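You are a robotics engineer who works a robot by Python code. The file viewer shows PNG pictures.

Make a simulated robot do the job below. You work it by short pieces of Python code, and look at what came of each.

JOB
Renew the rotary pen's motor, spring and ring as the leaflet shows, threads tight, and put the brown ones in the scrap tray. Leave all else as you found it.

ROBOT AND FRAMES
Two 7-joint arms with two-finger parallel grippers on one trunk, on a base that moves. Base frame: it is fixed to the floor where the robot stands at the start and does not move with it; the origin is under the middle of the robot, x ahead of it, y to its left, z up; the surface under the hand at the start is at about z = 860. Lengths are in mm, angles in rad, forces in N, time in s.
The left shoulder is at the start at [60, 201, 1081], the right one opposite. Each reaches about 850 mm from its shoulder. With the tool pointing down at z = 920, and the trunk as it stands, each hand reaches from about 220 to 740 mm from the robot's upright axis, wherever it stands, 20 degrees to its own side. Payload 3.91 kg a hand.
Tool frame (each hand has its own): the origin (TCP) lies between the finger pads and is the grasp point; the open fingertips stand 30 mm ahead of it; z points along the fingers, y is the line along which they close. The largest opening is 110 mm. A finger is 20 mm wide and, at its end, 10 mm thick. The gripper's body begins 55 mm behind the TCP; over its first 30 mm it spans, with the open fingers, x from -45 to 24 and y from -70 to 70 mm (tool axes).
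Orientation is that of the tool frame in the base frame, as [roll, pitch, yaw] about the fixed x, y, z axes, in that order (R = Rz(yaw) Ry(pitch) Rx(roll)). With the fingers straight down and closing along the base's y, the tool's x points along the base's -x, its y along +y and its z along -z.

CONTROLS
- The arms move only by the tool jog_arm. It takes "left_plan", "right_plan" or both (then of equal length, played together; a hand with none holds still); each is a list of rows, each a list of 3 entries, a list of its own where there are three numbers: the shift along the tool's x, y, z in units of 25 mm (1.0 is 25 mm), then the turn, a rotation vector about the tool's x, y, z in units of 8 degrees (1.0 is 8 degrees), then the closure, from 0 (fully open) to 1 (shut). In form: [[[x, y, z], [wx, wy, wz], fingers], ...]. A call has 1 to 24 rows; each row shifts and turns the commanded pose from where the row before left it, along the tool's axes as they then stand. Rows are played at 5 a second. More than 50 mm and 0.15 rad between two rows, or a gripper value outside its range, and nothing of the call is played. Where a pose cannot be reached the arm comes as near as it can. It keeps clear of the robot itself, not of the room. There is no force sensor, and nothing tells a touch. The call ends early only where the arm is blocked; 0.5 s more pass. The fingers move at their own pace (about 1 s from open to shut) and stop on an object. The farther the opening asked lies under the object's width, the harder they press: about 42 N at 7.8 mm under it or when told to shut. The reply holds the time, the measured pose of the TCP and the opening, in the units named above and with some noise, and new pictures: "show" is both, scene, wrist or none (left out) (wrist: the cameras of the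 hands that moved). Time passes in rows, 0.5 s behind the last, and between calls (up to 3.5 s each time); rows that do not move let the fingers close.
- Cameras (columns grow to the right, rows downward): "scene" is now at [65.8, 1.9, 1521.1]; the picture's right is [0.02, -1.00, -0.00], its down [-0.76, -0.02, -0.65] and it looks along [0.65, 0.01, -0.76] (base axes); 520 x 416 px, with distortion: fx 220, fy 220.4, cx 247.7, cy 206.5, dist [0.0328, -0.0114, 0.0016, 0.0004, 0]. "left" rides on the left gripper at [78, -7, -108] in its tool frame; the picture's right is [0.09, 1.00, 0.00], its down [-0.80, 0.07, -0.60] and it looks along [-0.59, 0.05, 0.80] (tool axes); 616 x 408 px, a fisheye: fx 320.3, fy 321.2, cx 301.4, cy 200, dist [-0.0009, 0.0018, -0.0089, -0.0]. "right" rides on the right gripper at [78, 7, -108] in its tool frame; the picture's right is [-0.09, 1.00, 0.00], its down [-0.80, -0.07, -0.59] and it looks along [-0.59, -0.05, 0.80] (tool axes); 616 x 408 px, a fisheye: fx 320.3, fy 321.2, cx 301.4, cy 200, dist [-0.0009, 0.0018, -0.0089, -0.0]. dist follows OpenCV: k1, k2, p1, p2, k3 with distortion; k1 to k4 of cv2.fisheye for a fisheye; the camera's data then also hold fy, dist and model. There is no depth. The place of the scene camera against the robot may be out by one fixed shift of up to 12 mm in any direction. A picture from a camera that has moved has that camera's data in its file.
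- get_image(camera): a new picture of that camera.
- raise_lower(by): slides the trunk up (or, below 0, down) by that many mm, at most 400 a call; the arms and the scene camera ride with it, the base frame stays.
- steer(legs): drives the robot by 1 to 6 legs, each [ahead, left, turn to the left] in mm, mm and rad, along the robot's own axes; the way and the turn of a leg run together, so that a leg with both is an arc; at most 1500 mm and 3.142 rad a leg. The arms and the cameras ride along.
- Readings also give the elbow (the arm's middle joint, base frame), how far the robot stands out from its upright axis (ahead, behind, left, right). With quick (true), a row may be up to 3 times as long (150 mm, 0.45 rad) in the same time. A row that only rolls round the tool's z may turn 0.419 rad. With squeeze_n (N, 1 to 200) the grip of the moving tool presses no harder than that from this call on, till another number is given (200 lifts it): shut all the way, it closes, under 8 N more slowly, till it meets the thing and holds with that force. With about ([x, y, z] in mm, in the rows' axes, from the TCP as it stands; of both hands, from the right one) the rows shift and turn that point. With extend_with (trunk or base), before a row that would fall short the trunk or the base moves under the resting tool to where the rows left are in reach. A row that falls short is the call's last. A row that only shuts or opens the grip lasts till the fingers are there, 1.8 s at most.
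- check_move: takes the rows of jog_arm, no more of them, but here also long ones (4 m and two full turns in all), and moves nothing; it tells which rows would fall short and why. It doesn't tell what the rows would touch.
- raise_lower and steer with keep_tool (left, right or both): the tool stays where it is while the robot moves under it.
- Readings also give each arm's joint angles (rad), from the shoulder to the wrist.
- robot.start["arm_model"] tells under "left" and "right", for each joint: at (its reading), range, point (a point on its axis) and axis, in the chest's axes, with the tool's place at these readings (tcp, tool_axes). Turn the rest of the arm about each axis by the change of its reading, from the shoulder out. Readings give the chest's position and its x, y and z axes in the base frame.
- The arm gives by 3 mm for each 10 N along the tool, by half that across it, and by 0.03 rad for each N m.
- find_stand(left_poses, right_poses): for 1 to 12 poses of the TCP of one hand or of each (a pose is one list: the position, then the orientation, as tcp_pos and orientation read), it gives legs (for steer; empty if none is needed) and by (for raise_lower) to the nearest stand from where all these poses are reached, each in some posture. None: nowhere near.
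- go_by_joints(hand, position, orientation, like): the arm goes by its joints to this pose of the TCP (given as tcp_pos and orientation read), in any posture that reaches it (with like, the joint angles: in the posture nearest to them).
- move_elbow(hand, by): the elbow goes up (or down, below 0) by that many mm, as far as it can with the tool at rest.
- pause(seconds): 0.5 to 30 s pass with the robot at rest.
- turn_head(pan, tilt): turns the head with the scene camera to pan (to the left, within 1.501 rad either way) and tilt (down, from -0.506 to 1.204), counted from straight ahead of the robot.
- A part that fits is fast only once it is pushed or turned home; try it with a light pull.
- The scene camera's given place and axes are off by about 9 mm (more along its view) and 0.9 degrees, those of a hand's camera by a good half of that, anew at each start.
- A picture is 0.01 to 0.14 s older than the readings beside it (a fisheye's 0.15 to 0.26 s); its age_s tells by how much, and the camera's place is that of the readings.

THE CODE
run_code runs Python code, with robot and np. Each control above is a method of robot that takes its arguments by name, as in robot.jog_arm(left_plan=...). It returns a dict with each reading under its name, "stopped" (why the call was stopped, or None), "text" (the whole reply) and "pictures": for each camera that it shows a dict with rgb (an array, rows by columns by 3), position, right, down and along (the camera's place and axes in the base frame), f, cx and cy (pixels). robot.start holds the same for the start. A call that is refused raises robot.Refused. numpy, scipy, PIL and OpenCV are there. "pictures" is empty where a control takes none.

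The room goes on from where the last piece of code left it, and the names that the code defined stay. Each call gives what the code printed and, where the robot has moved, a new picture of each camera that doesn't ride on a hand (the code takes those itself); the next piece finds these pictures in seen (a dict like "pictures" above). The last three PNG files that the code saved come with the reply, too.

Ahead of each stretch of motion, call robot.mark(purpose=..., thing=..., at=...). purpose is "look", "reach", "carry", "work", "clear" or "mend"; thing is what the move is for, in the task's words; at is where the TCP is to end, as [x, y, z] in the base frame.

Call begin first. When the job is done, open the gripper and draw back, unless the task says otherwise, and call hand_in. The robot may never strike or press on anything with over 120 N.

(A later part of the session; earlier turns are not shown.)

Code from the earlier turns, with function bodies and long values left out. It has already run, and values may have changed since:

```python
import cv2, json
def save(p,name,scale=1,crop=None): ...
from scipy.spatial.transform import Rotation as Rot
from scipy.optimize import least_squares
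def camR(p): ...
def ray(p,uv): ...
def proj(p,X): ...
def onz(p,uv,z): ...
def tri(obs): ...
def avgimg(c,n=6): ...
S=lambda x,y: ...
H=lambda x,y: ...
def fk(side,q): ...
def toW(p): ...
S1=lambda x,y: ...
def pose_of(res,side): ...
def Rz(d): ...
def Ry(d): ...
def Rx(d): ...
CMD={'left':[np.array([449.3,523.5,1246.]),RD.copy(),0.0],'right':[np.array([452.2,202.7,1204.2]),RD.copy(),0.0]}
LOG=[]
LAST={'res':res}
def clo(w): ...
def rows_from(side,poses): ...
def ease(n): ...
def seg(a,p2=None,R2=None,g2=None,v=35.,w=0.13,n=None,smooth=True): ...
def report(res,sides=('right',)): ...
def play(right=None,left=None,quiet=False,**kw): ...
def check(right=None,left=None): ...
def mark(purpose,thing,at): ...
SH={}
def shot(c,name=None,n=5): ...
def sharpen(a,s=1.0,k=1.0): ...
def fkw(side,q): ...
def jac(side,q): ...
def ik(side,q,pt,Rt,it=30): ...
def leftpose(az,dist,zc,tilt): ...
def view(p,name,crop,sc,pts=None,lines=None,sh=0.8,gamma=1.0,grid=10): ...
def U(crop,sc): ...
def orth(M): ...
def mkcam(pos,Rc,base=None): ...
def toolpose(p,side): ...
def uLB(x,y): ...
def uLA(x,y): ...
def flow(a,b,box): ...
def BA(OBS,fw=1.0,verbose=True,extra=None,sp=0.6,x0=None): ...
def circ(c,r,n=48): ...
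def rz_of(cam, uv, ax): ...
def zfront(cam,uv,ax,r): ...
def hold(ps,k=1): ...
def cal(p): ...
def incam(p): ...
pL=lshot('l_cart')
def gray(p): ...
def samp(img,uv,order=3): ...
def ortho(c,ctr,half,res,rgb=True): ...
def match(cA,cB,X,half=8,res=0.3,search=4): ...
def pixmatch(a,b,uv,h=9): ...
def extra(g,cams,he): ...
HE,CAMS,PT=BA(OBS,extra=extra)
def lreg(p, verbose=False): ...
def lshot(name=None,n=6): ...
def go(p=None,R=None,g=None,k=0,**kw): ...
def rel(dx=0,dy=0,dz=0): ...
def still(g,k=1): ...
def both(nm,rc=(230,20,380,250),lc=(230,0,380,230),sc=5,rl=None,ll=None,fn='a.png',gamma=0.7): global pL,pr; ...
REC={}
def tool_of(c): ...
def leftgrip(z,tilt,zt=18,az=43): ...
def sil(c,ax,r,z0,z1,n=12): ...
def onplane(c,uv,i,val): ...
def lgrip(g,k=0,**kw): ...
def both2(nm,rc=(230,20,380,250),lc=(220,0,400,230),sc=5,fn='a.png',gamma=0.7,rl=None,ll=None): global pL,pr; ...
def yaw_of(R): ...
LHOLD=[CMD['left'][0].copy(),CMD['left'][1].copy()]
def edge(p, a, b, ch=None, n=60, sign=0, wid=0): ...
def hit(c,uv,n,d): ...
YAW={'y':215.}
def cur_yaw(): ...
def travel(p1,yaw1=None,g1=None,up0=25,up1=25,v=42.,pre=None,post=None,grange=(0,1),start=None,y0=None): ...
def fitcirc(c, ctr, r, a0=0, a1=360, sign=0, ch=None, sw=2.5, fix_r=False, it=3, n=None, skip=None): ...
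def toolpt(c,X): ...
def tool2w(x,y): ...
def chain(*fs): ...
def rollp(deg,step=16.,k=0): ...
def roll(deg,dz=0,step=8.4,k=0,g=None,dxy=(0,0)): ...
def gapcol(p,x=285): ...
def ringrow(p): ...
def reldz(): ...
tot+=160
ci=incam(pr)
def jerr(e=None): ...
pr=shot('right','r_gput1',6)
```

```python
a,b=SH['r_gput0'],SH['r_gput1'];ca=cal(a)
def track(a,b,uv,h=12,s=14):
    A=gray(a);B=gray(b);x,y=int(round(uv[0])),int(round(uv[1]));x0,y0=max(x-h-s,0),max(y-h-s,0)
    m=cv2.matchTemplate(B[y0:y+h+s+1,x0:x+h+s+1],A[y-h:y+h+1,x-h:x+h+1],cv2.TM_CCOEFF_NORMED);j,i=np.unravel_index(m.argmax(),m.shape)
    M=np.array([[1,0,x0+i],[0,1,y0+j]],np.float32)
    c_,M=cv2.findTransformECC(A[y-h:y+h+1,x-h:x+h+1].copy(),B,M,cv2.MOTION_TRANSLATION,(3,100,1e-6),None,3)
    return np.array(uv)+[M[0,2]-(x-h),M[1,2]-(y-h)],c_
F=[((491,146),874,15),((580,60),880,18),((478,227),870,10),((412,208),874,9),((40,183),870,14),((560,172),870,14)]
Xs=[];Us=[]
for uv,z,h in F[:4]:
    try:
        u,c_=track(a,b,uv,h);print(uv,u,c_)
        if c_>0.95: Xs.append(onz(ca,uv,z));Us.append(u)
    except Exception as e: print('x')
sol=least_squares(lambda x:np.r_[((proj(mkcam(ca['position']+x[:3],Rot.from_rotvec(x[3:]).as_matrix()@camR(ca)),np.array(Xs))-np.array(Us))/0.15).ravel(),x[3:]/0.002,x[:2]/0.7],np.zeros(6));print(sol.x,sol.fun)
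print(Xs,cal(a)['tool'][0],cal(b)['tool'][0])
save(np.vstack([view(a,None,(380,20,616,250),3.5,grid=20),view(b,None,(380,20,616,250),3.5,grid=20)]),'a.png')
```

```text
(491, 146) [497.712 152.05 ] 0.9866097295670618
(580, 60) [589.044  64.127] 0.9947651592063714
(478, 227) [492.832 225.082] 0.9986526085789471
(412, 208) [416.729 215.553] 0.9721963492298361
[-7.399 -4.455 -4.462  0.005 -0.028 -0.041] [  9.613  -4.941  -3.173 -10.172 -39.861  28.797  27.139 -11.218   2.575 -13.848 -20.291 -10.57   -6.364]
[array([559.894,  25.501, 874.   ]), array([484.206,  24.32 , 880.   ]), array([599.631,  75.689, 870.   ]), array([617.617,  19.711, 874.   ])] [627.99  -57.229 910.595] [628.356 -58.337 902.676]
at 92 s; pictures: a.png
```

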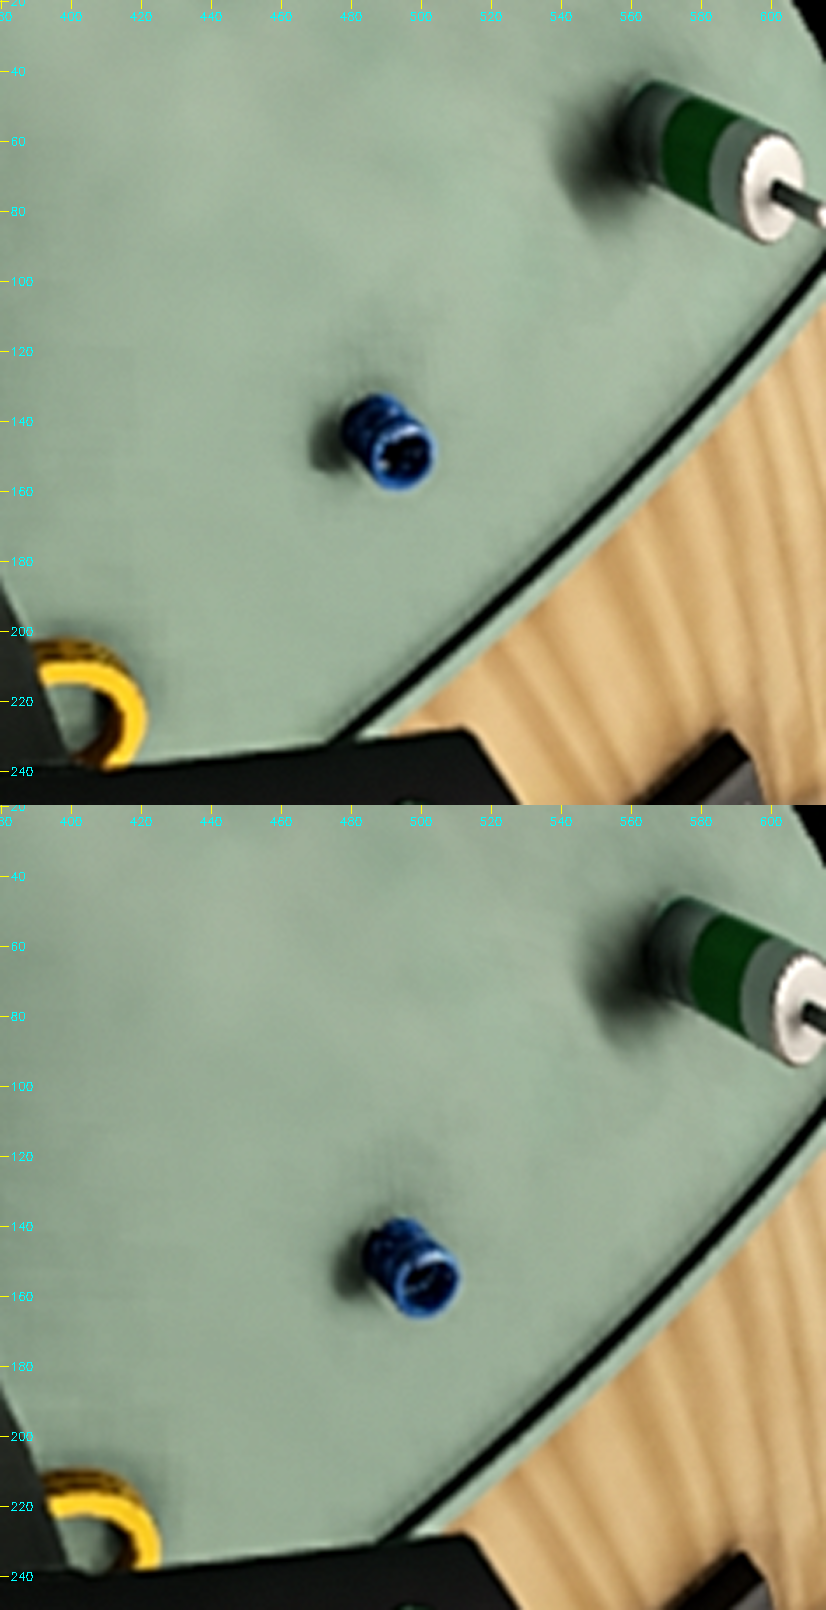

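```python
REC['grip']['put']=[CMD['right'][0].copy(),cur_yaw()]
mark('clear','grip of the pen',rel(dz=45))
ps=chain(lambda:still(clo(46)),lambda:seg(CMD['right'],rel(dz=40),n=2,smooth=False))
play(right=ps,quiet=True)
pr=shot('right','r_gput2',4);view(pr,'b.png',(210,40,380,220),4,gamma=0.8)
mark('reach','brown ring',[578.8,263,986.5])
play(right=hold(chain(lambda:travel([578.8,263,1030],100,clo(48),up0=70,up1=40),lambda:seg(CMD['right'],[578.8,263,986.5],n=3)),1))
both2('ring0',rc=(210,40,380,250),lc=(190,0,420,210))
ci=incam(pr);z=cal(pr)['tool'][0][2]
print(z,fitcirc(ci,[0,0,z-977.5],11.8,0,360,sign=-1,sw=4))
```

```text
right t 97.0 cmd [578.8 263.  986.5] err [-1.8  0.1  0.7] rot [-0.003  0.002 -0.007] w 47.4 q [0.248, 0.993, 0.958, 1.372, -1.075, 1.457, -0.885] chz 1081.3
987.7077842153749 (array([ 1.144, -0.464, 10.208]), 11.385337232611985, 0.38)
at 97 s; pictures: scene, b.png, a.png
```

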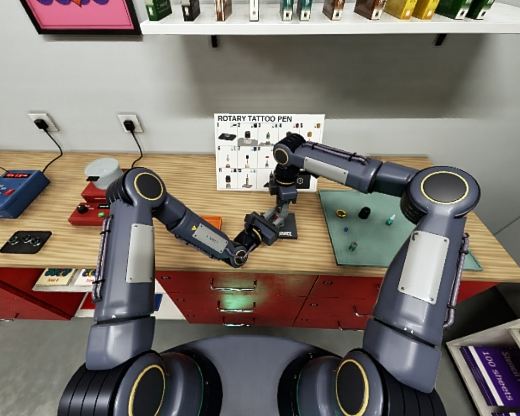

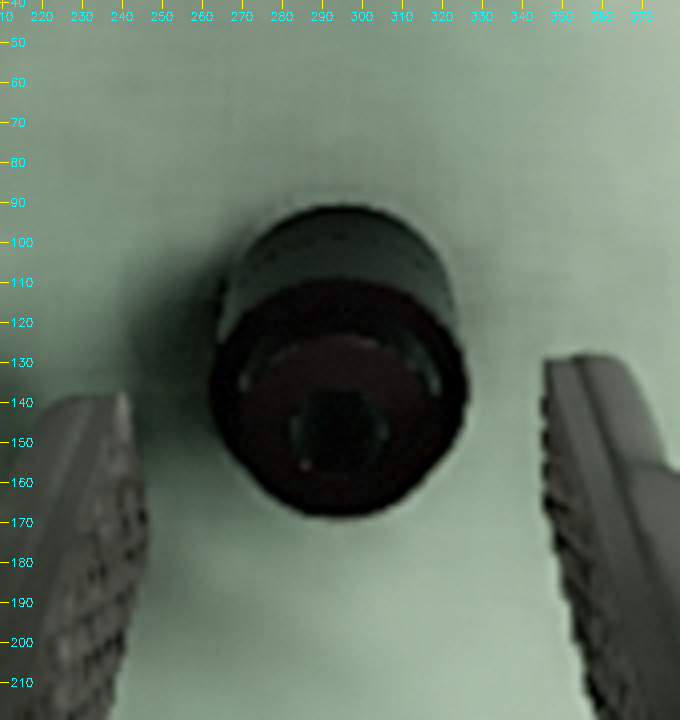

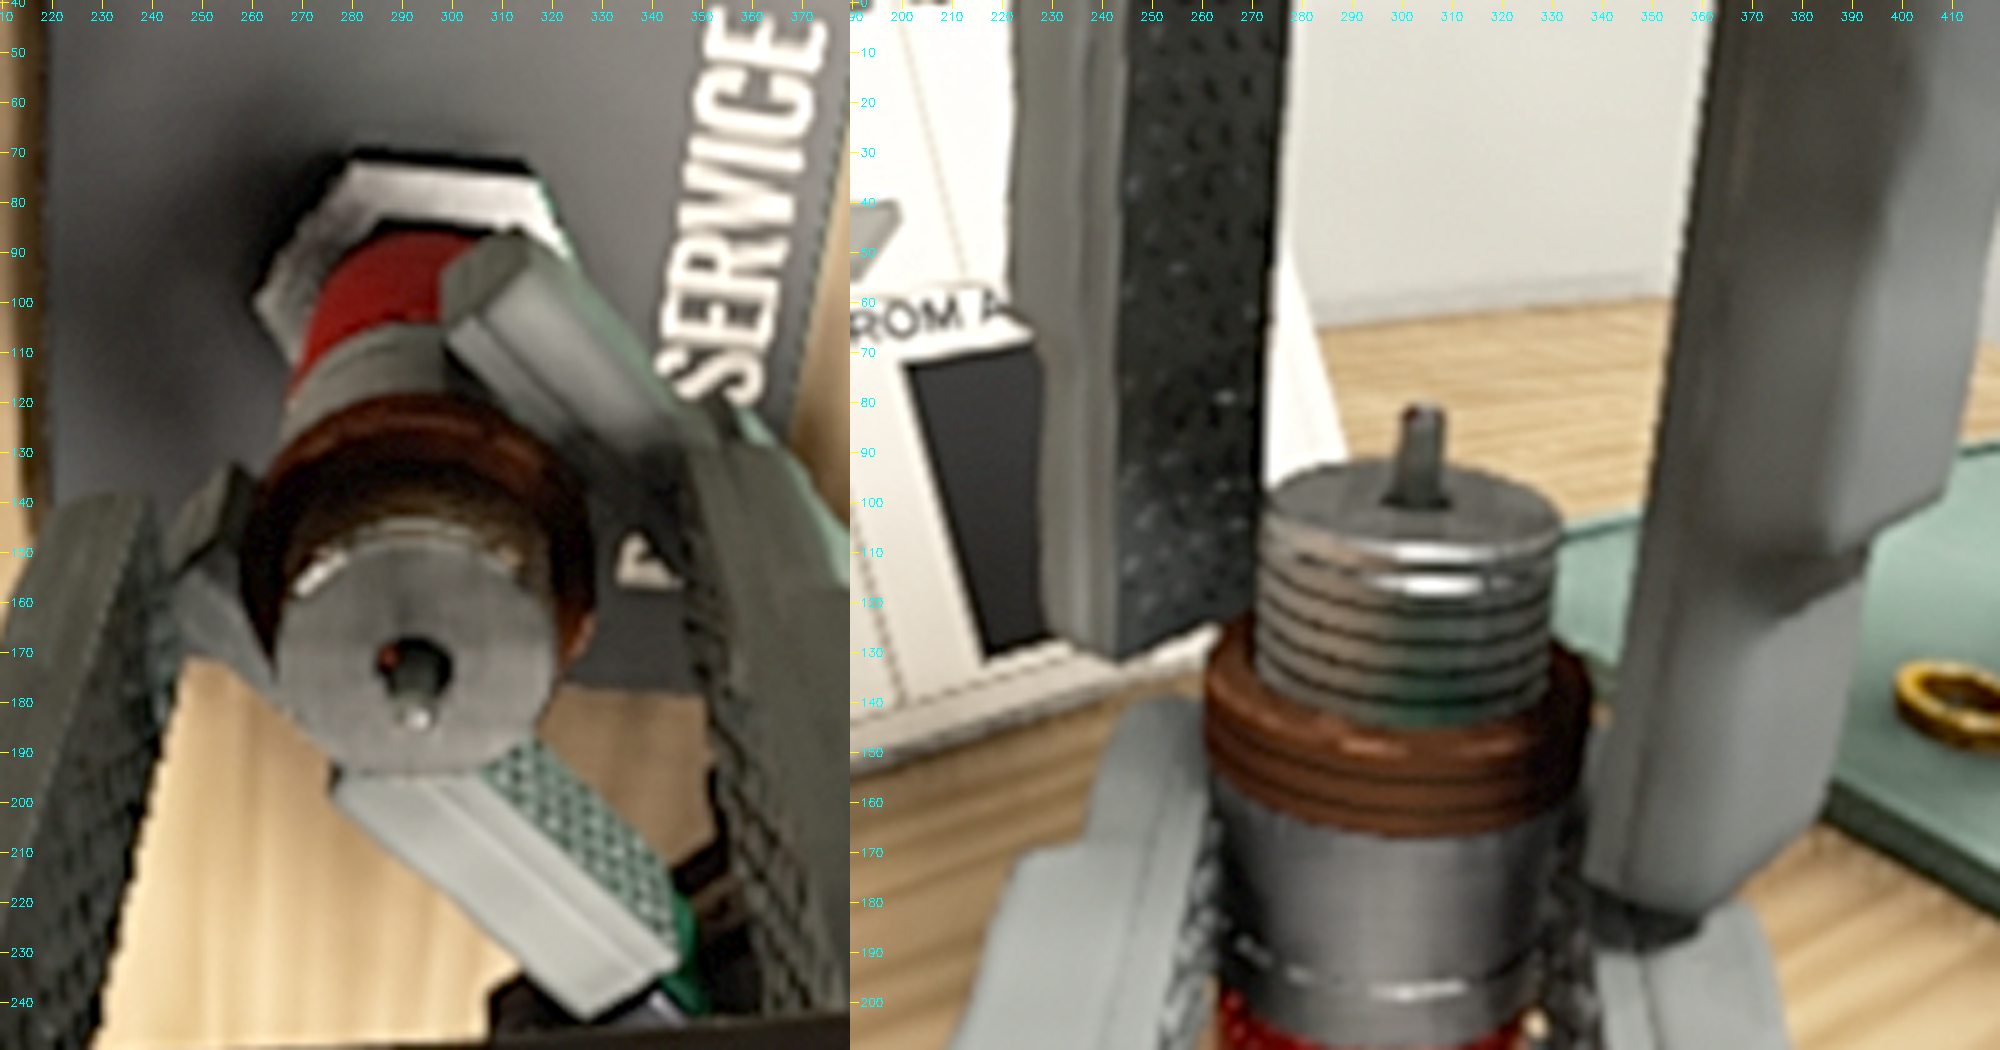

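```python
cli=incam(pL)
ny=LHOLD[1].T@(Rz(100)@np.array([0,1.,0]));ny*=np.sign(ny[2])
print('tip x',[hit(cli,edge(pL,(x,y-4),(x,y+4),sign=1),ny,24.7)[0].round(1) for x,y in((247,130),(253,127))],'ring bot',onplane(cli,edge(pL,(300,163),(300,171)),2,2)[0],'spigot top',onplane(cli,edge(pL,(303,89),(303,95),sign=-1) if 0 else (315,93.3),2,18+10.5)[0],'rod top',onplane(cli,(304.3,81.3),2,18)[0],'hole',onplane(cli,(303,99.3),2,18)[0])
t_=CMD['right'][0]+tool2w(0.5,-0.4)+[0,0,-1]
mark('reach','brown ring',t_)
play(right=chain(lambda:seg(CMD['right'],t_,n=1),lambda:still(1.0)),squeeze_n=15)
mark('carry','brown ring to the scrap tray',rel(dz=42))
go(rel(dz=42),n=5,k=1)
both2('ring_up',rc=(210,40,380,250),lc=(190,0,420,210))
for nm in('r_over','r1'):
    print(nm)
c=CAMS['r_over'];print([onz(c,H(*a),880).round(0) for a in((1005,30),(1150,66),(1130,198),(978,180))],[onz(c,H(*a),864).round(0) for a in((1012,68),(1135,95),(1118,180),(1000,163))])
```

```text
tip x [np.float64(14.8), np.float64(14.9)] ring bot 12.664416195332691 spigot top 34.56558787810343 rod top 42.40354392725912 hole 34.89122293907833
right t 99.2 cmd [579.3 262.6 985.5] err [-1.1  0.2  1.5] rot [-0.003  0.003 -0.002] w 31.8 q [0.25, 0.995, 0.956, 1.37, -1.075, 1.454, -0.894] chz 1081.3
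right t 100.8 cmd [ 579.3  262.6 1027.5] err [ 0.4 -1.7  0.8] rot [-0.001  0.005 -0.   ] w 31.4 q [0.22, 0.941, 0.976, 1.311, -1.019, 1.532, -0.932] chz 1081.3
r_over
r1
[array([515., 476., 880.]), array([516., 594., 880.]), array([604., 595., 880.]), array([601., 468., 880.])] [array([537., 493., 864.]), array([538., 599., 864.]), array([597., 596., 864.]), array([595., 492., 864.])]
at 101 s; pictures: scene, a.png
```

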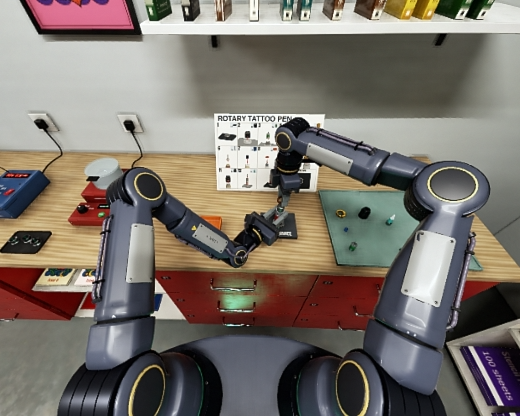

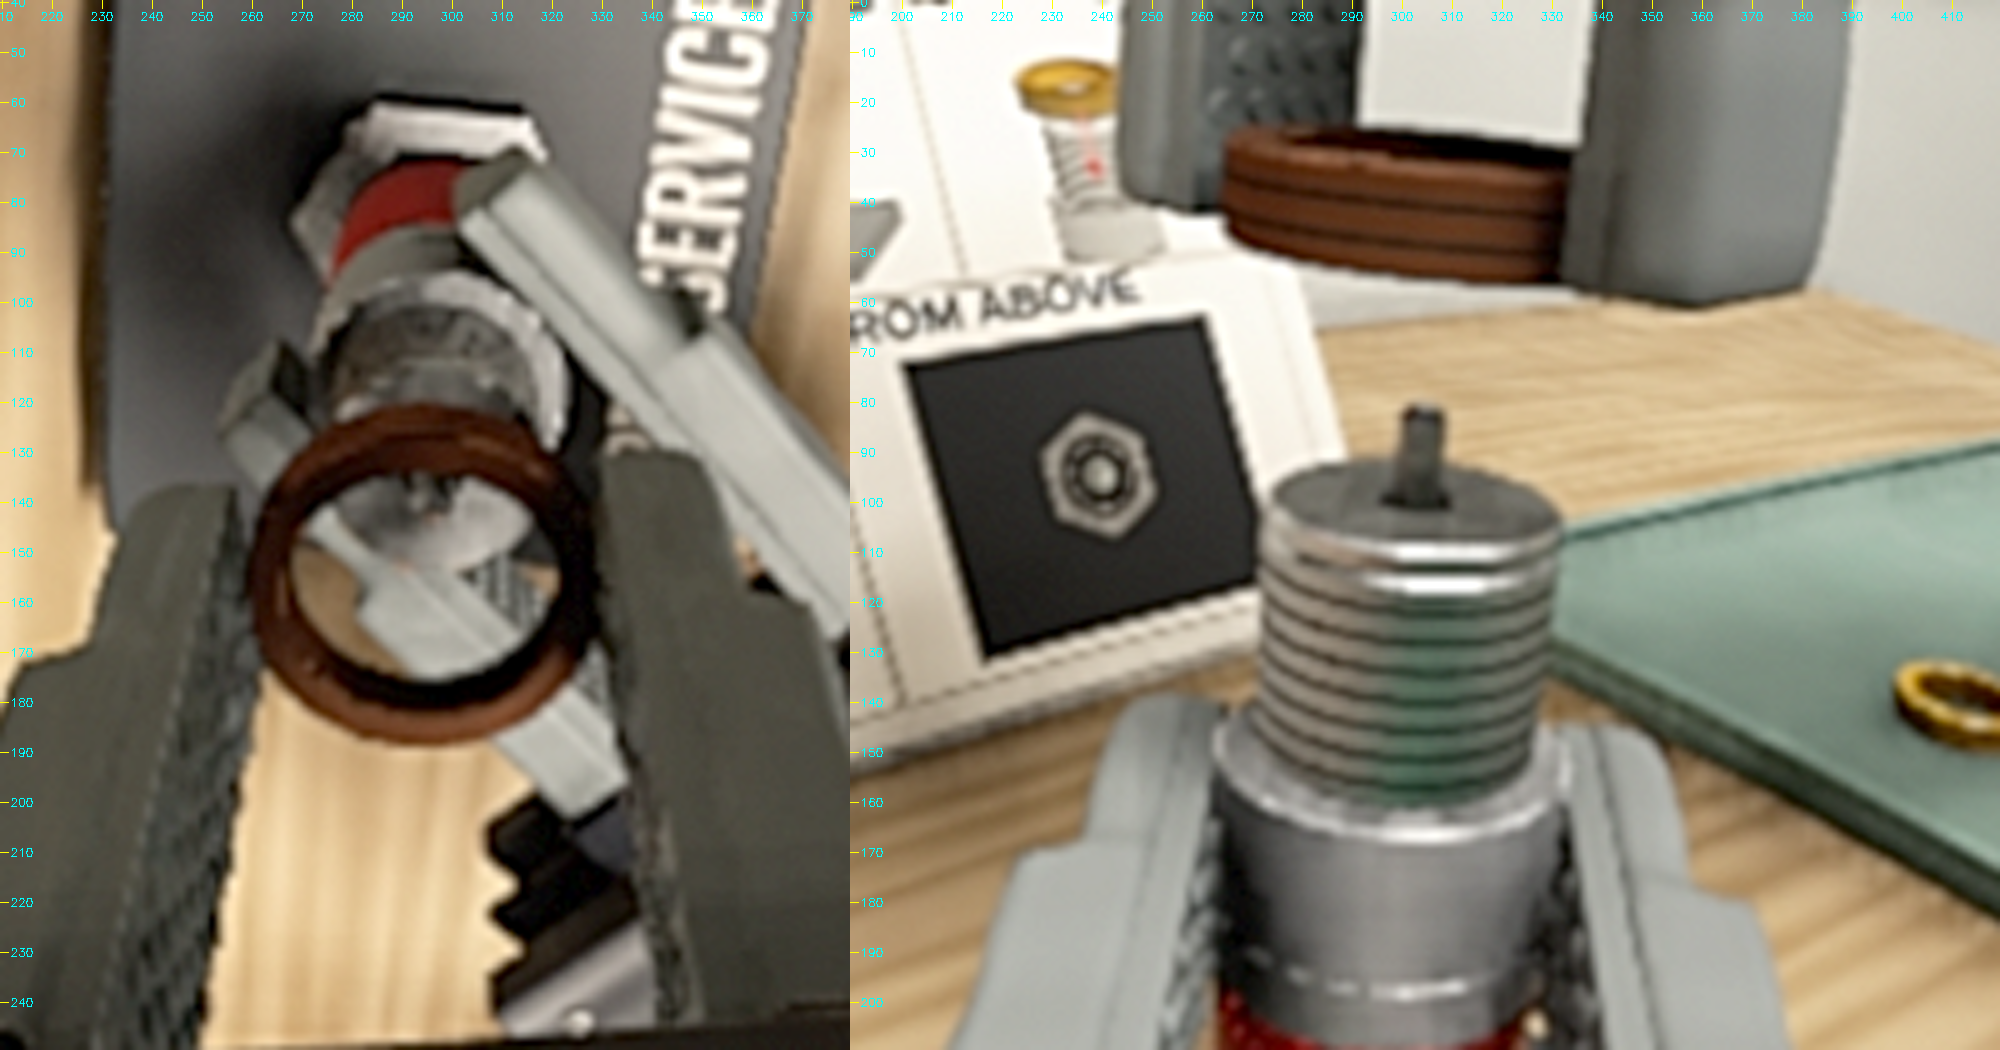

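```python
def lpose_at(dz,tilt,back=0):
    p,R=LHOLD;cpt=p+18*R[:,2];R2=R@Rot.from_euler('y',tilt,degrees=True).as_matrix()
    return cpt+[0,0,dz]-18*R2[:,2]-back*R[:,2],R2
p2,R2=lpose_at(-22.3,-5);print(p2,R2[:,2]);LHOLD2=[p2,R2]
a=(CMD['left'][0],CMD['left'][1],clo(42))
L=[(a[0],a[1],a[2])]*4+seg(a,p2,R2,n=4);L=hold(L,5)
Rr=travel([560,548,935],170,up0=50,up1=190)
check(right=Rr,left=(L+[L[-1]]*10)[:len(Rr)])
mark('carry','brown ring to the scrap tray',[560,548,935])
play(right=hold(Rr,1),left=L)
pr=shot('right','r_tray0',6);pL=shot('left','l_hous0',6)
view(pr,'a.png',(150,20,520,260),4,gamma=0.8,grid=20)
view(pL,'b.png',(190,0,420,260),4,gamma=0.8,lines=[proj(incam(pL),np.array([[x,0,18-x*np.tan(np.radians(5))] for x in np.linspace(-40,70,12)]))])
```

```text
[566.832 273.332 921.31 ] [ 0.729 -0.678 -0.089]
every row is in reach
right t 104.2 cmd [560. 548. 935.] err [ 1.1  0.7 -0.7] rot [-0.001  0.    -0.005] w 31.4 q [-0.405, 1.494, 0.96, 0.735, -1.225, 1.541, -1.902] chz 1080.6
left t 104.2 cmd [566.8 273.3 921.3] err [-1.5  3.2  1.5] rot [-0.001  0.005  0.001] w 41.8 q [-0.014, 1.211, 0.3, 1.906, 2.66, 1.075, -0.513] chz 1080.6
at 104 s; pictures: scene, a.png, b.png
```

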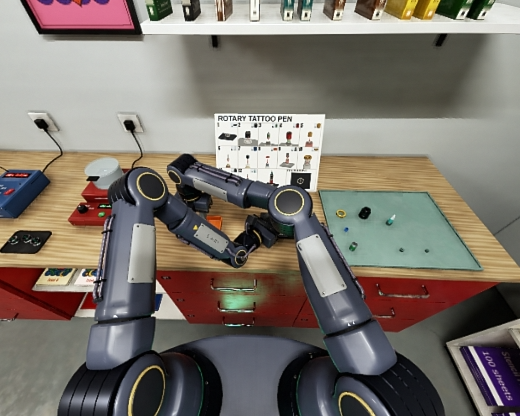

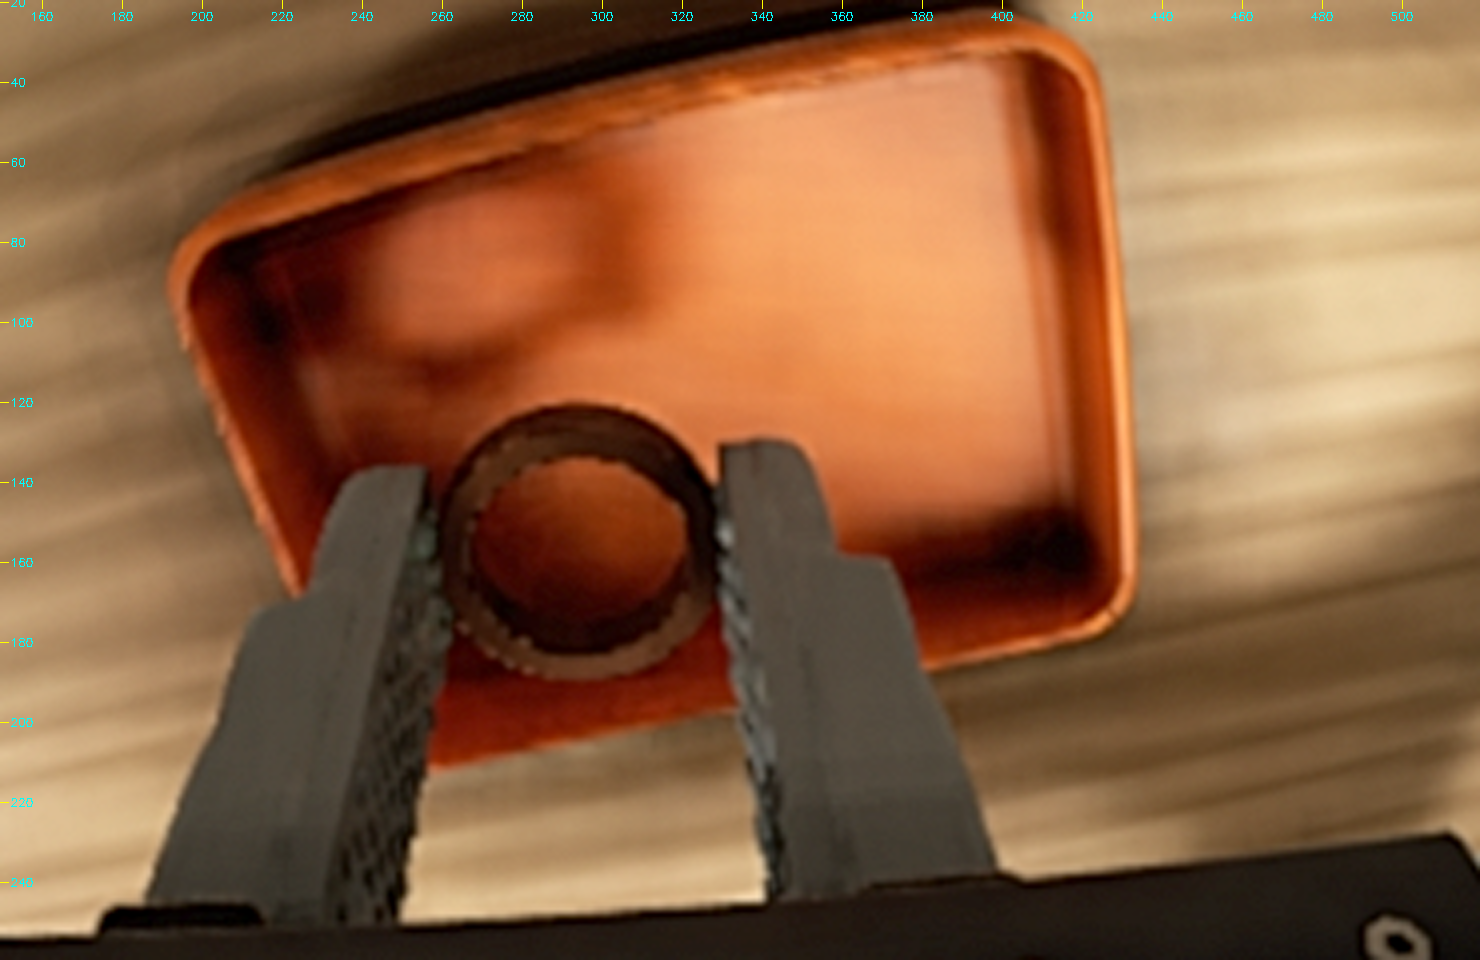

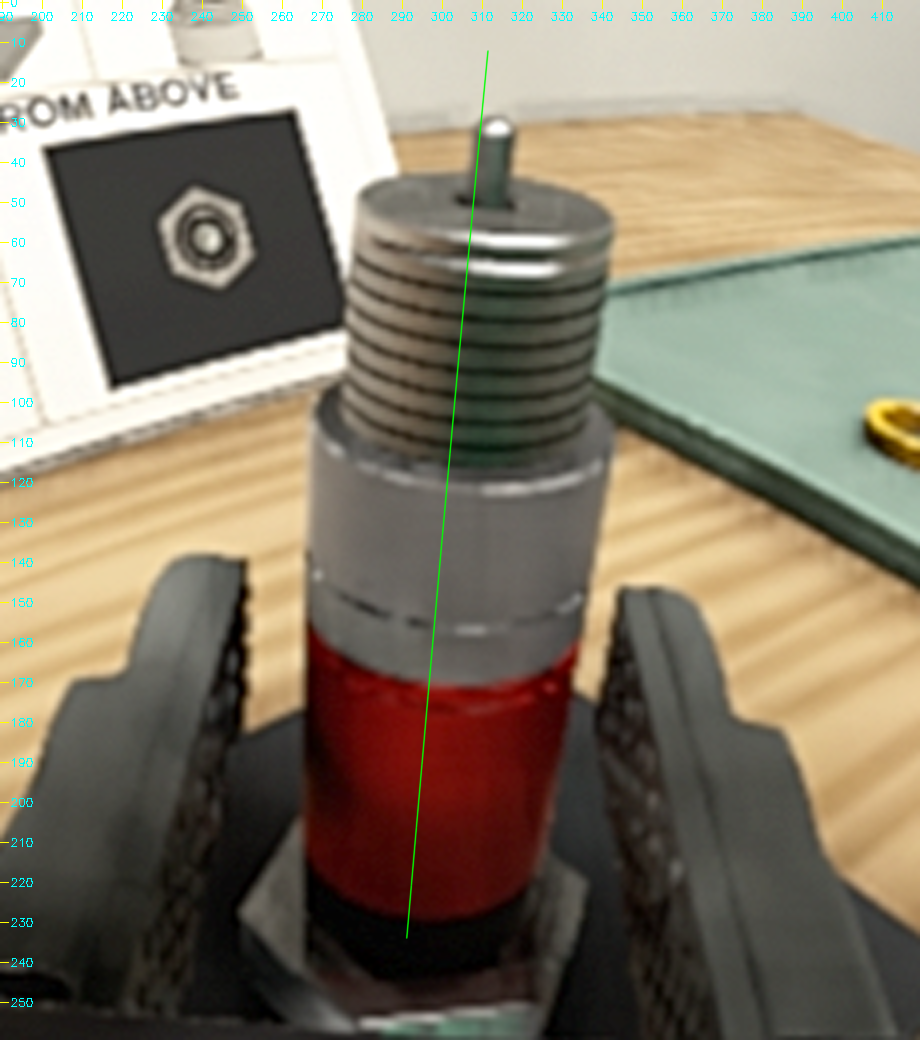

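```python
c=cal(pr);ut=U((150,20),4)
# rim points in the present view vs. earlier views
for z in(878,882,886):
    print(z,[onz(c,ut(*a),z)[:2].round(0) for a in((185,250),(1075,45),(1120,610),(440,768))],[onz(CAMS['r_over'],H(*a),z)[:2].round(0) for a in((985,187),(1003,36),(1146,68),(1127,194))],[onz(CAMS['r1'],H(*a),z)[:2].round(0) for a in((942,279),(957,179),(1070,191),(1052,281))])
for z in(862,865): print(z,[onz(c,ut(*a),z)[:2].round(0) for a in((1000,70),(1058,480),(285,300),(320,440))])
print(c['tool'][0])
```

```text
878 [array([601., 590.]), array([599., 475.]), array([514., 476.]), array([512., 585.])] [array([606., 475.]), array([519., 476.]), array([518., 593.]), array([602., 593.])] [array([602., 475.]), array([517., 474.]), array([520., 592.]), array([604., 594.])]
882 [array([602., 589.]), array([600., 476.]), array([517., 477.]), array([515., 584.])] [array([604., 472.]), array([519., 473.]), array([518., 588.]), array([601., 589.])] [array([600., 472.]), array([515., 471.]), array([518., 588.]), array([602., 591.])]
886 [array([603., 587.]), array([601., 477.]), array([520., 479.]), array([518., 582.])] [array([603., 469.]), array([518., 471.]), array([517., 584.]), array([600., 585.])] [array([598., 470.]), array([514., 469.]), array([517., 585.]), array([600., 587.])]
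862 [array([594., 481.]), array([529., 480.]), array([587., 585.]), array([564., 588.])]
865 [array([595., 482.]), array([531., 481.]), array([588., 584.]), array([566., 587.])]
[560.823 548.39  934.235]
at 104 s; pictures: none, as the robot has not moved
```

```python
mark('carry','brown ring to the scrap tray',[562,547,896])
go([562,547,896],n=4)
mark('clear','brown ring',[562,547,950])
play(right=chain(lambda:still(clo(39)),lambda:seg(CMD['right'],rel(dz=45),n=2,smooth=False)),quiet=True)
pr=shot('right','r_tray1',4);view(pr,'b.png',(150,20,520,260),3,gamma=0.8,grid=20)
ps=chain(lambda:travel([578.8,263,1030],-60,clo(44),up0=190,up1=50))
check(right=ps[:24])
```

```text
right t 105.4 cmd [562. 547. 896.] err [ 0.1 -1.8  0.9] rot [-0.001  0.    -0.006] w 31.4 q [-0.38, 1.539, 0.927, 0.756, -1.234, 1.475, -1.895] chz 1080.6
every row is in reach
at 107 s; pictures: scene, b.png
```

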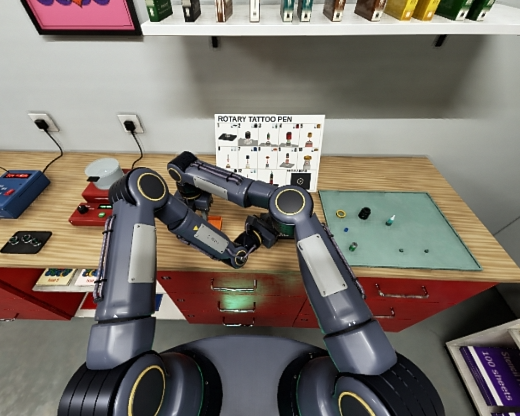

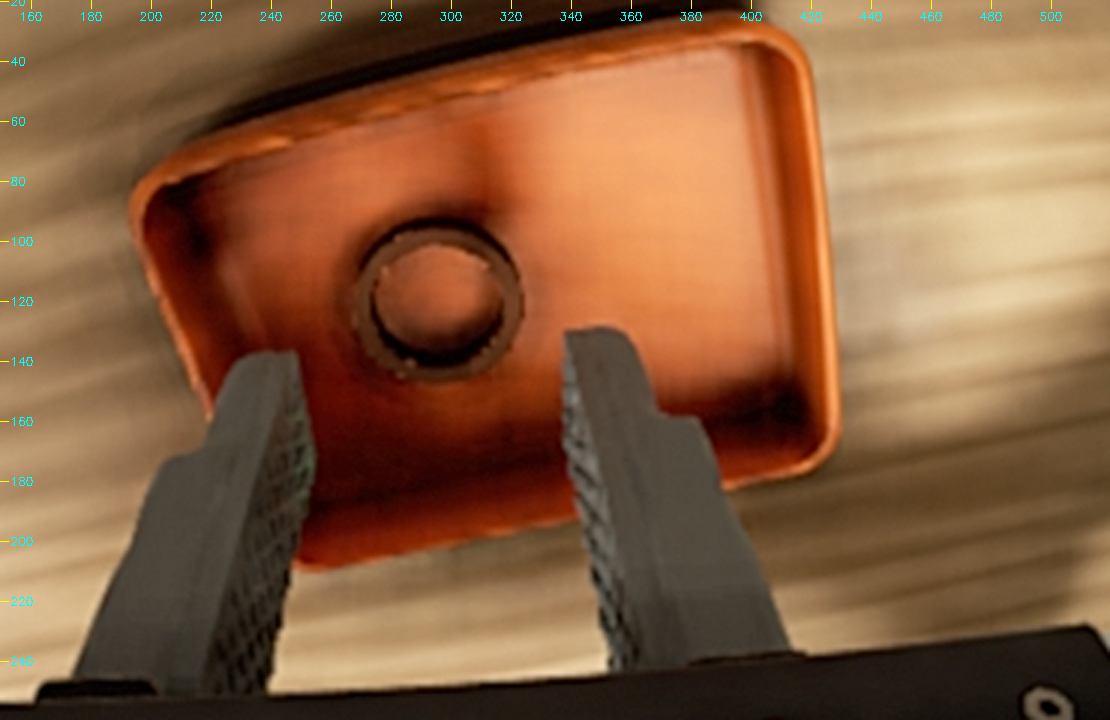

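```python
YAW['y']=170.
mark('reach','frame of the pen',[578.8,263,967.5])
ps=chain(lambda:travel([578.8,263,1025],-95,clo(44),up0=190,up1=60),lambda:travel([578.8,263,967.5],-117,None,up0=-15,up1=15,v=25))
play(right=hold(ps,1));report(LAST['res'],['left'])
both2('frame0',rc=(210,40,380,250),lc=(190,0,420,260),ll=lambda p:[proj(incam(p),np.array([[x,0,18-x*np.tan(np.radians(5))] for x in np.linspace(-40,70,12)]))])
ci=incam(pr);z=967.1
print(cal(pr)['tool'][0],fitcirc(ci,[0,0,z-976],11.6,0,360,sign=0,sw=4),fitcirc(ci,[0,0,z-976],2.7,-100,100,sign=1,sw=3))
```

```text
right t 116.5 cmd [578.8 263.  967.5] err [-1.6 -0.8 -0.1] rot [ 0.002  0.005 -0.006] w 43.6 q [-0.012, 0.843, 0.408, 1.389, -0.693, 1.178, 2.707] chz 1080.2
left t 116.5 cmd [566.8 273.3 921.3] err [-1.9  2.9  1.6] rot [-0.003  0.002  0.001] w 41.8 q [-0.014, 1.213, 0.298, 1.906, 2.66, 1.075, -0.513] chz 1080.2
[577.497 262.802 967.634] (array([ 1.564, -1.448, -8.9  ]), 11.328699160443595, 0.24) (array([ 2.824, -0.576, -8.9  ]), 1.9620223672725545, 0.3)
at 117 s; pictures: scene, a.png
```

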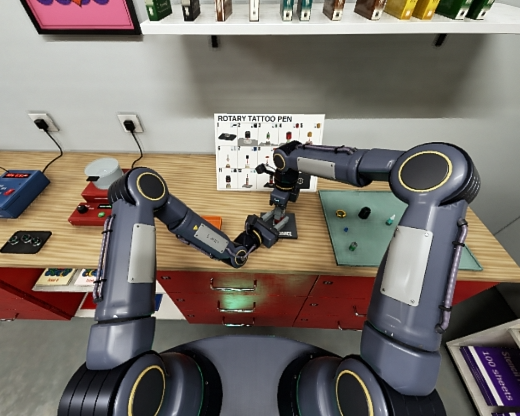

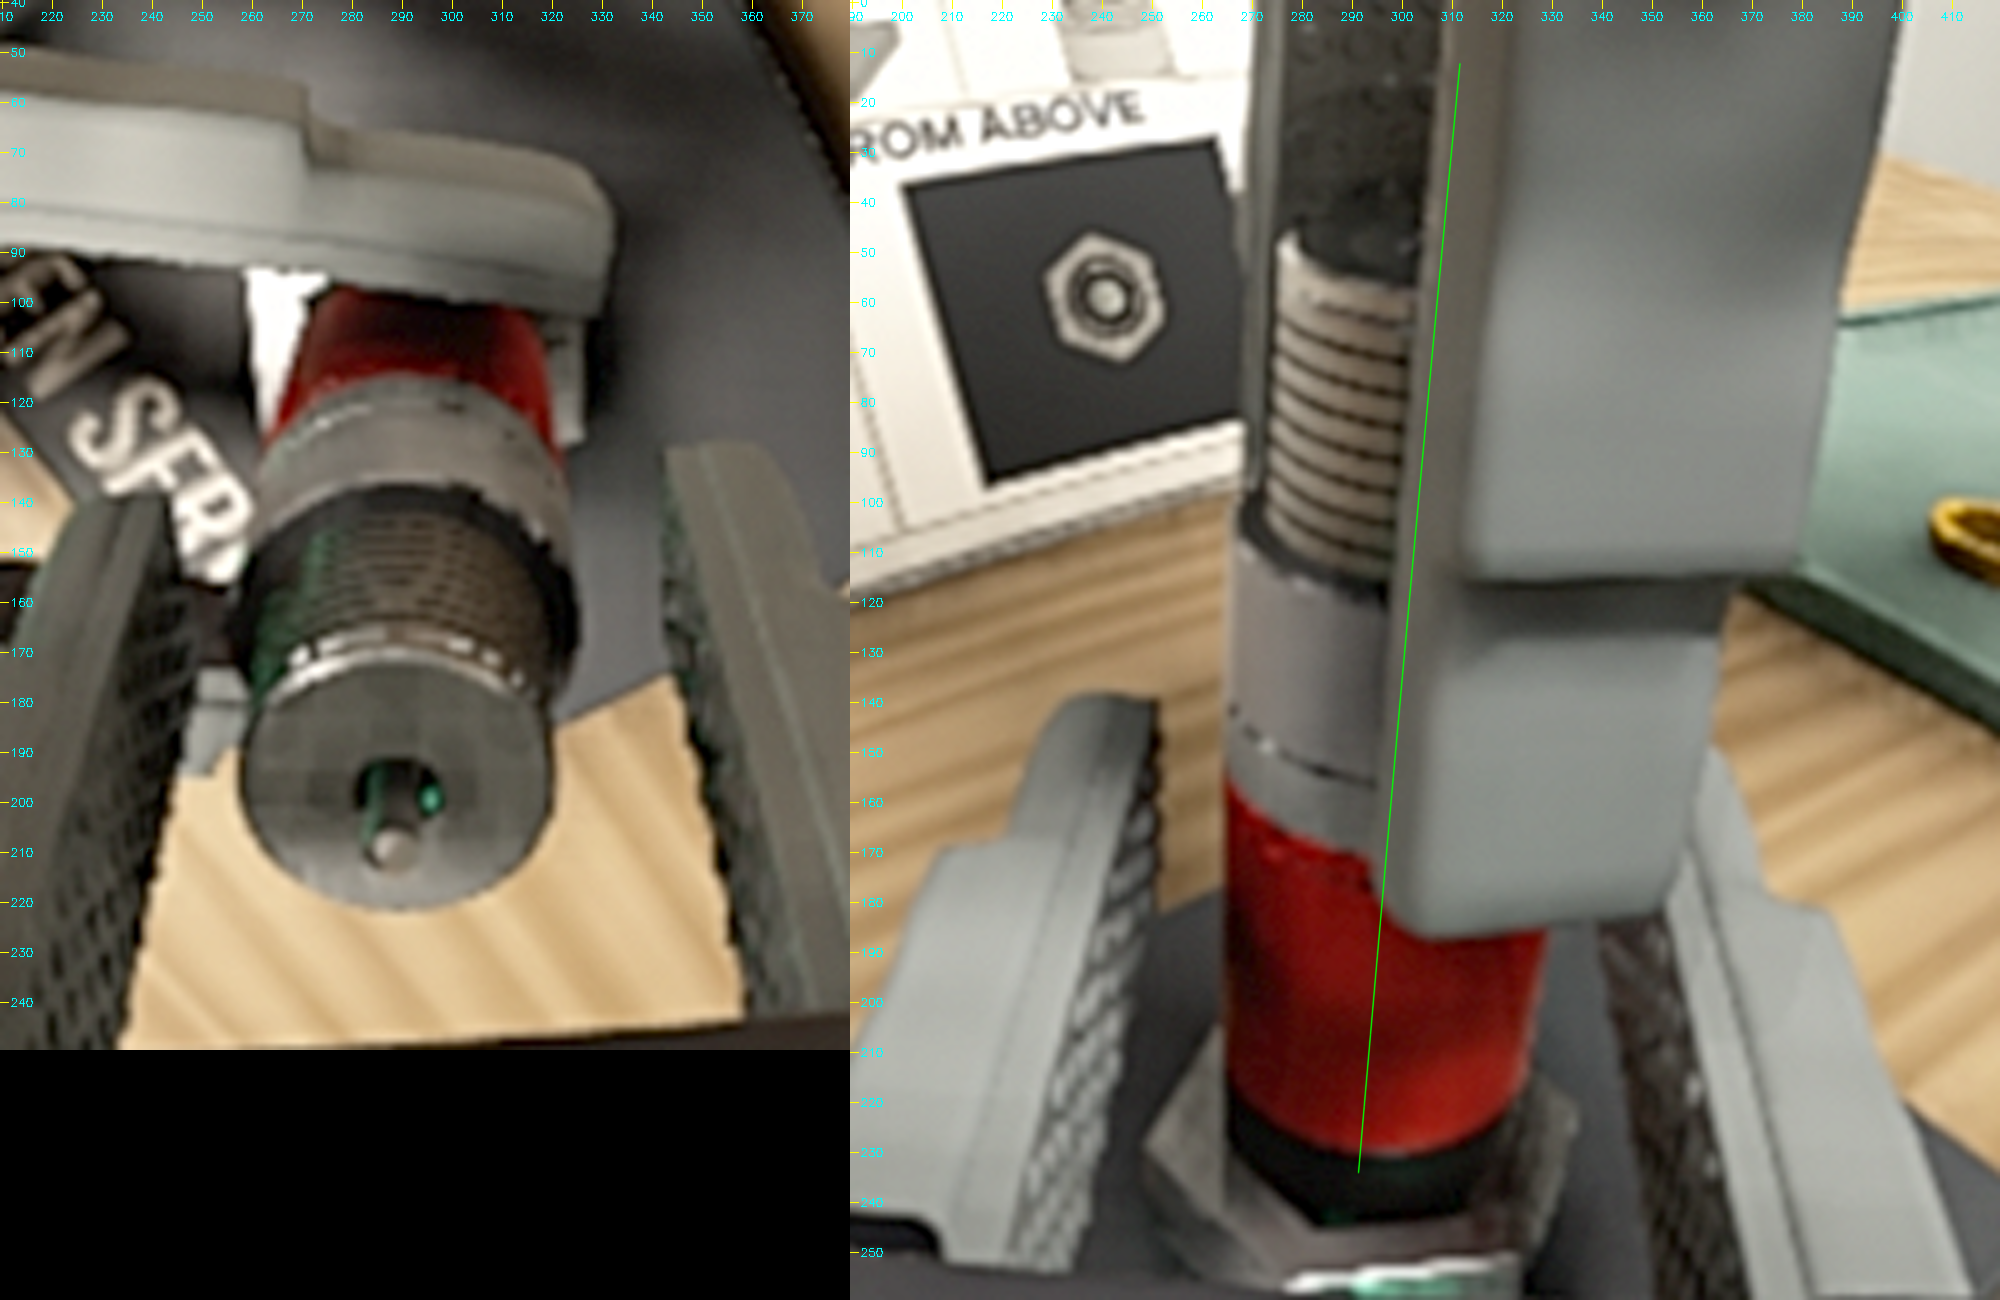

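```python
pl2=CMD['left'][0]+0.7*CMD['left'][1][:,1];LHOLD2[0]=pl2.copy()
t_=rel(-0.5,1.6)
mark('reach','frame of the pen',t_)
play(right=[(t_,CMD['right'][1],clo(44)),(t_,CMD['right'][1],clo(44))],left=[(pl2,CMD['left'][1],clo(42)),(pl2,CMD['left'][1],1.0)],squeeze_n=40)
pr=shot('right','r_frame1',6);ci=incam(pr);f_=fitcirc(ci,[0,0,z-976],11.4,100,260,sign=0,sw=4,fix_r=True);print(f_)
d=f_[0][:2]*0.7
if np.hypot(*d)>0.5: ps=chain(lambda:seg(CMD['right'],CMD['right'][0]+tool2w(*d),n=1),lambda:still(1.0))
else: ps=still(1.0)
play(right=ps)
both2('frame2',rc=(210,40,380,250),lc=(190,0,420,260))
print(fitcirc(incam(pr),[0,0,z-976],11.4,100,260,sign=0,sw=4,fix_r=True))
REC['frame']={'cmd':CMD['right'][0].copy(),'yaw':cur_yaw()}
```

```text
right t 117.7 cmd [578.3 264.6 967.5] err [-0.7 -0.2  0.3] rot [ 0.002  0.005 -0.006] w 43.6 q [-0.017, 0.845, 0.408, 1.388, -0.693, 1.18, 2.71] chz 1080.2
left t 117.7 cmd [566.4 272.8 921.3] err [-1.4  3.   1.8] rot [0.002 0.008 0.001] w 28.5 q [-0.016, 1.211, 0.3, 1.906, 2.663, 1.072, -0.513] chz 1080.2
(array([-0.861, -0.151, -8.9  ]), 11.4, 0.18)
right t 118.9 cmd [577.9 264.1 967.5] err [ 0.2 -0.5  0.7] rot [ 0.003  0.003 -0.006] w 29.1 q [-0.016, 0.841, 0.407, 1.391, -0.691, 1.176, 2.709] chz 1080.2
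(array([ 0.223, -0.079, -8.9  ]), 11.4, 0.16)
at 119 s; pictures: scene, a.png
```

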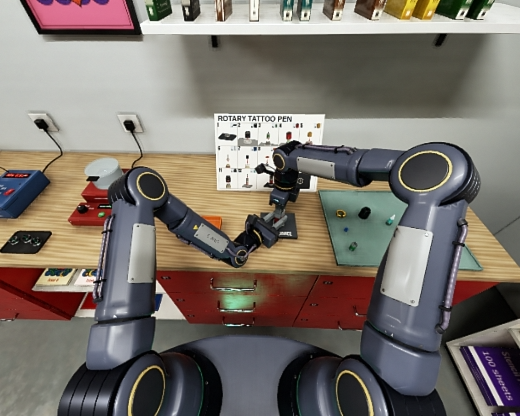

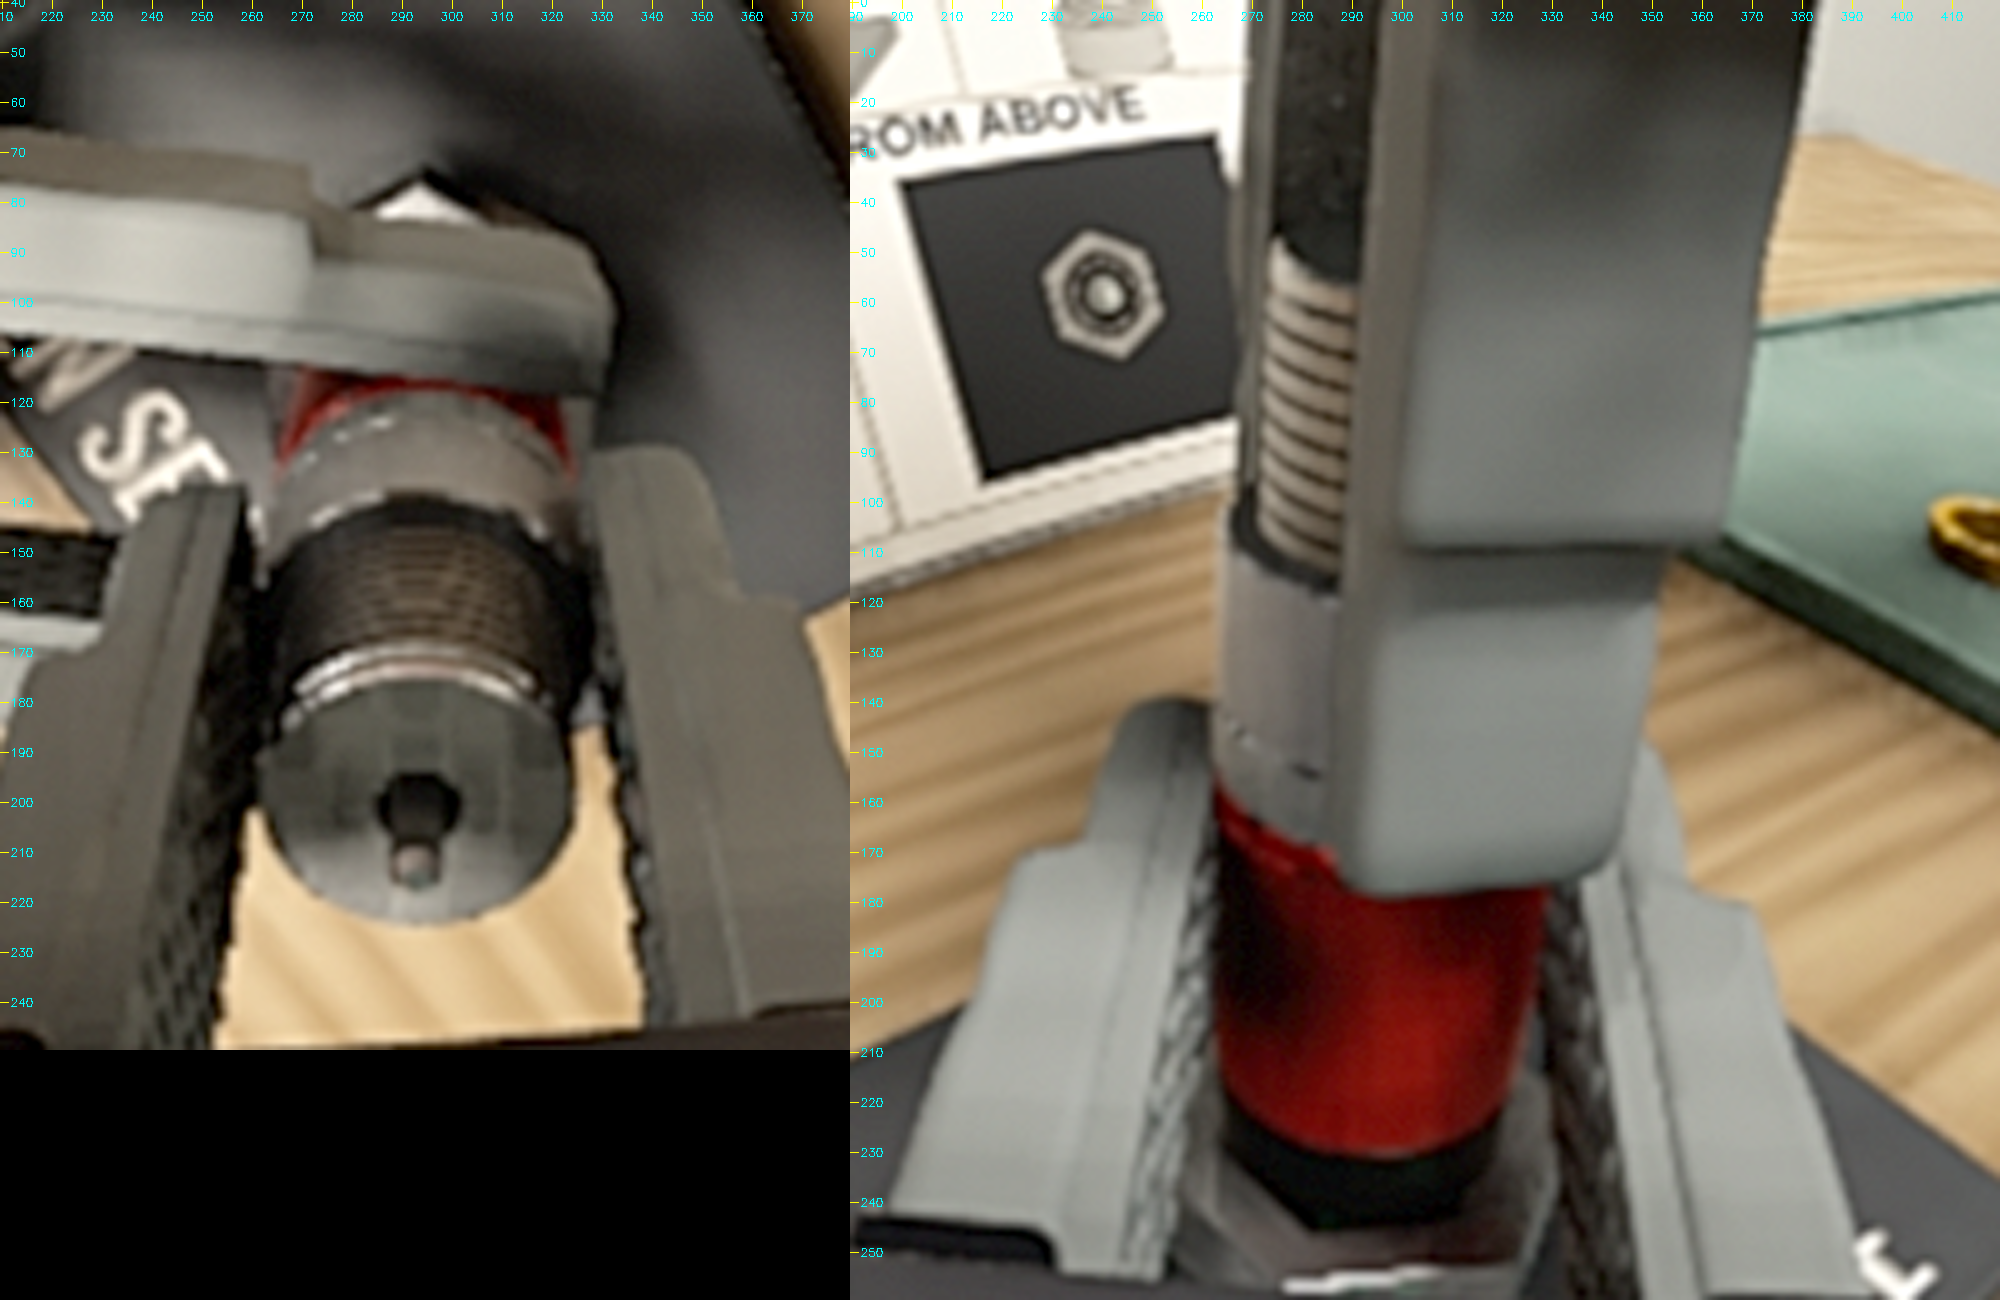

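```python
mark('work','frame of the pen (unscrew)',rel(dz=3.5))
play(right=chain(lambda:roll(8,3.5),lambda:rollp(322,k=1)));tot=330
both2('frame3',rc=(210,40,380,250),lc=(190,0,420,260));report(LAST['res'],['left'])
```

```text
right t 123.9 cmd [577.9 264.1 971. ] err [-0.8 -0.7 -1.5] rot [-0.001  0.006 -0.006] w 29.1 q [0.34, 1.152, 1.178, 1.388, -1.285, 1.576, -2.787] chz 1082.7
left t 123.9 cmd [566.4 272.8 921.3] err [0.  1.3 1.4] rot [-0.002  0.005  0.004] w 28.5 q [-0.016, 1.211, 0.3, 1.906, 2.665, 1.073, -0.513] chz 1082.7
at 124 s; pictures: scene, a.png
```

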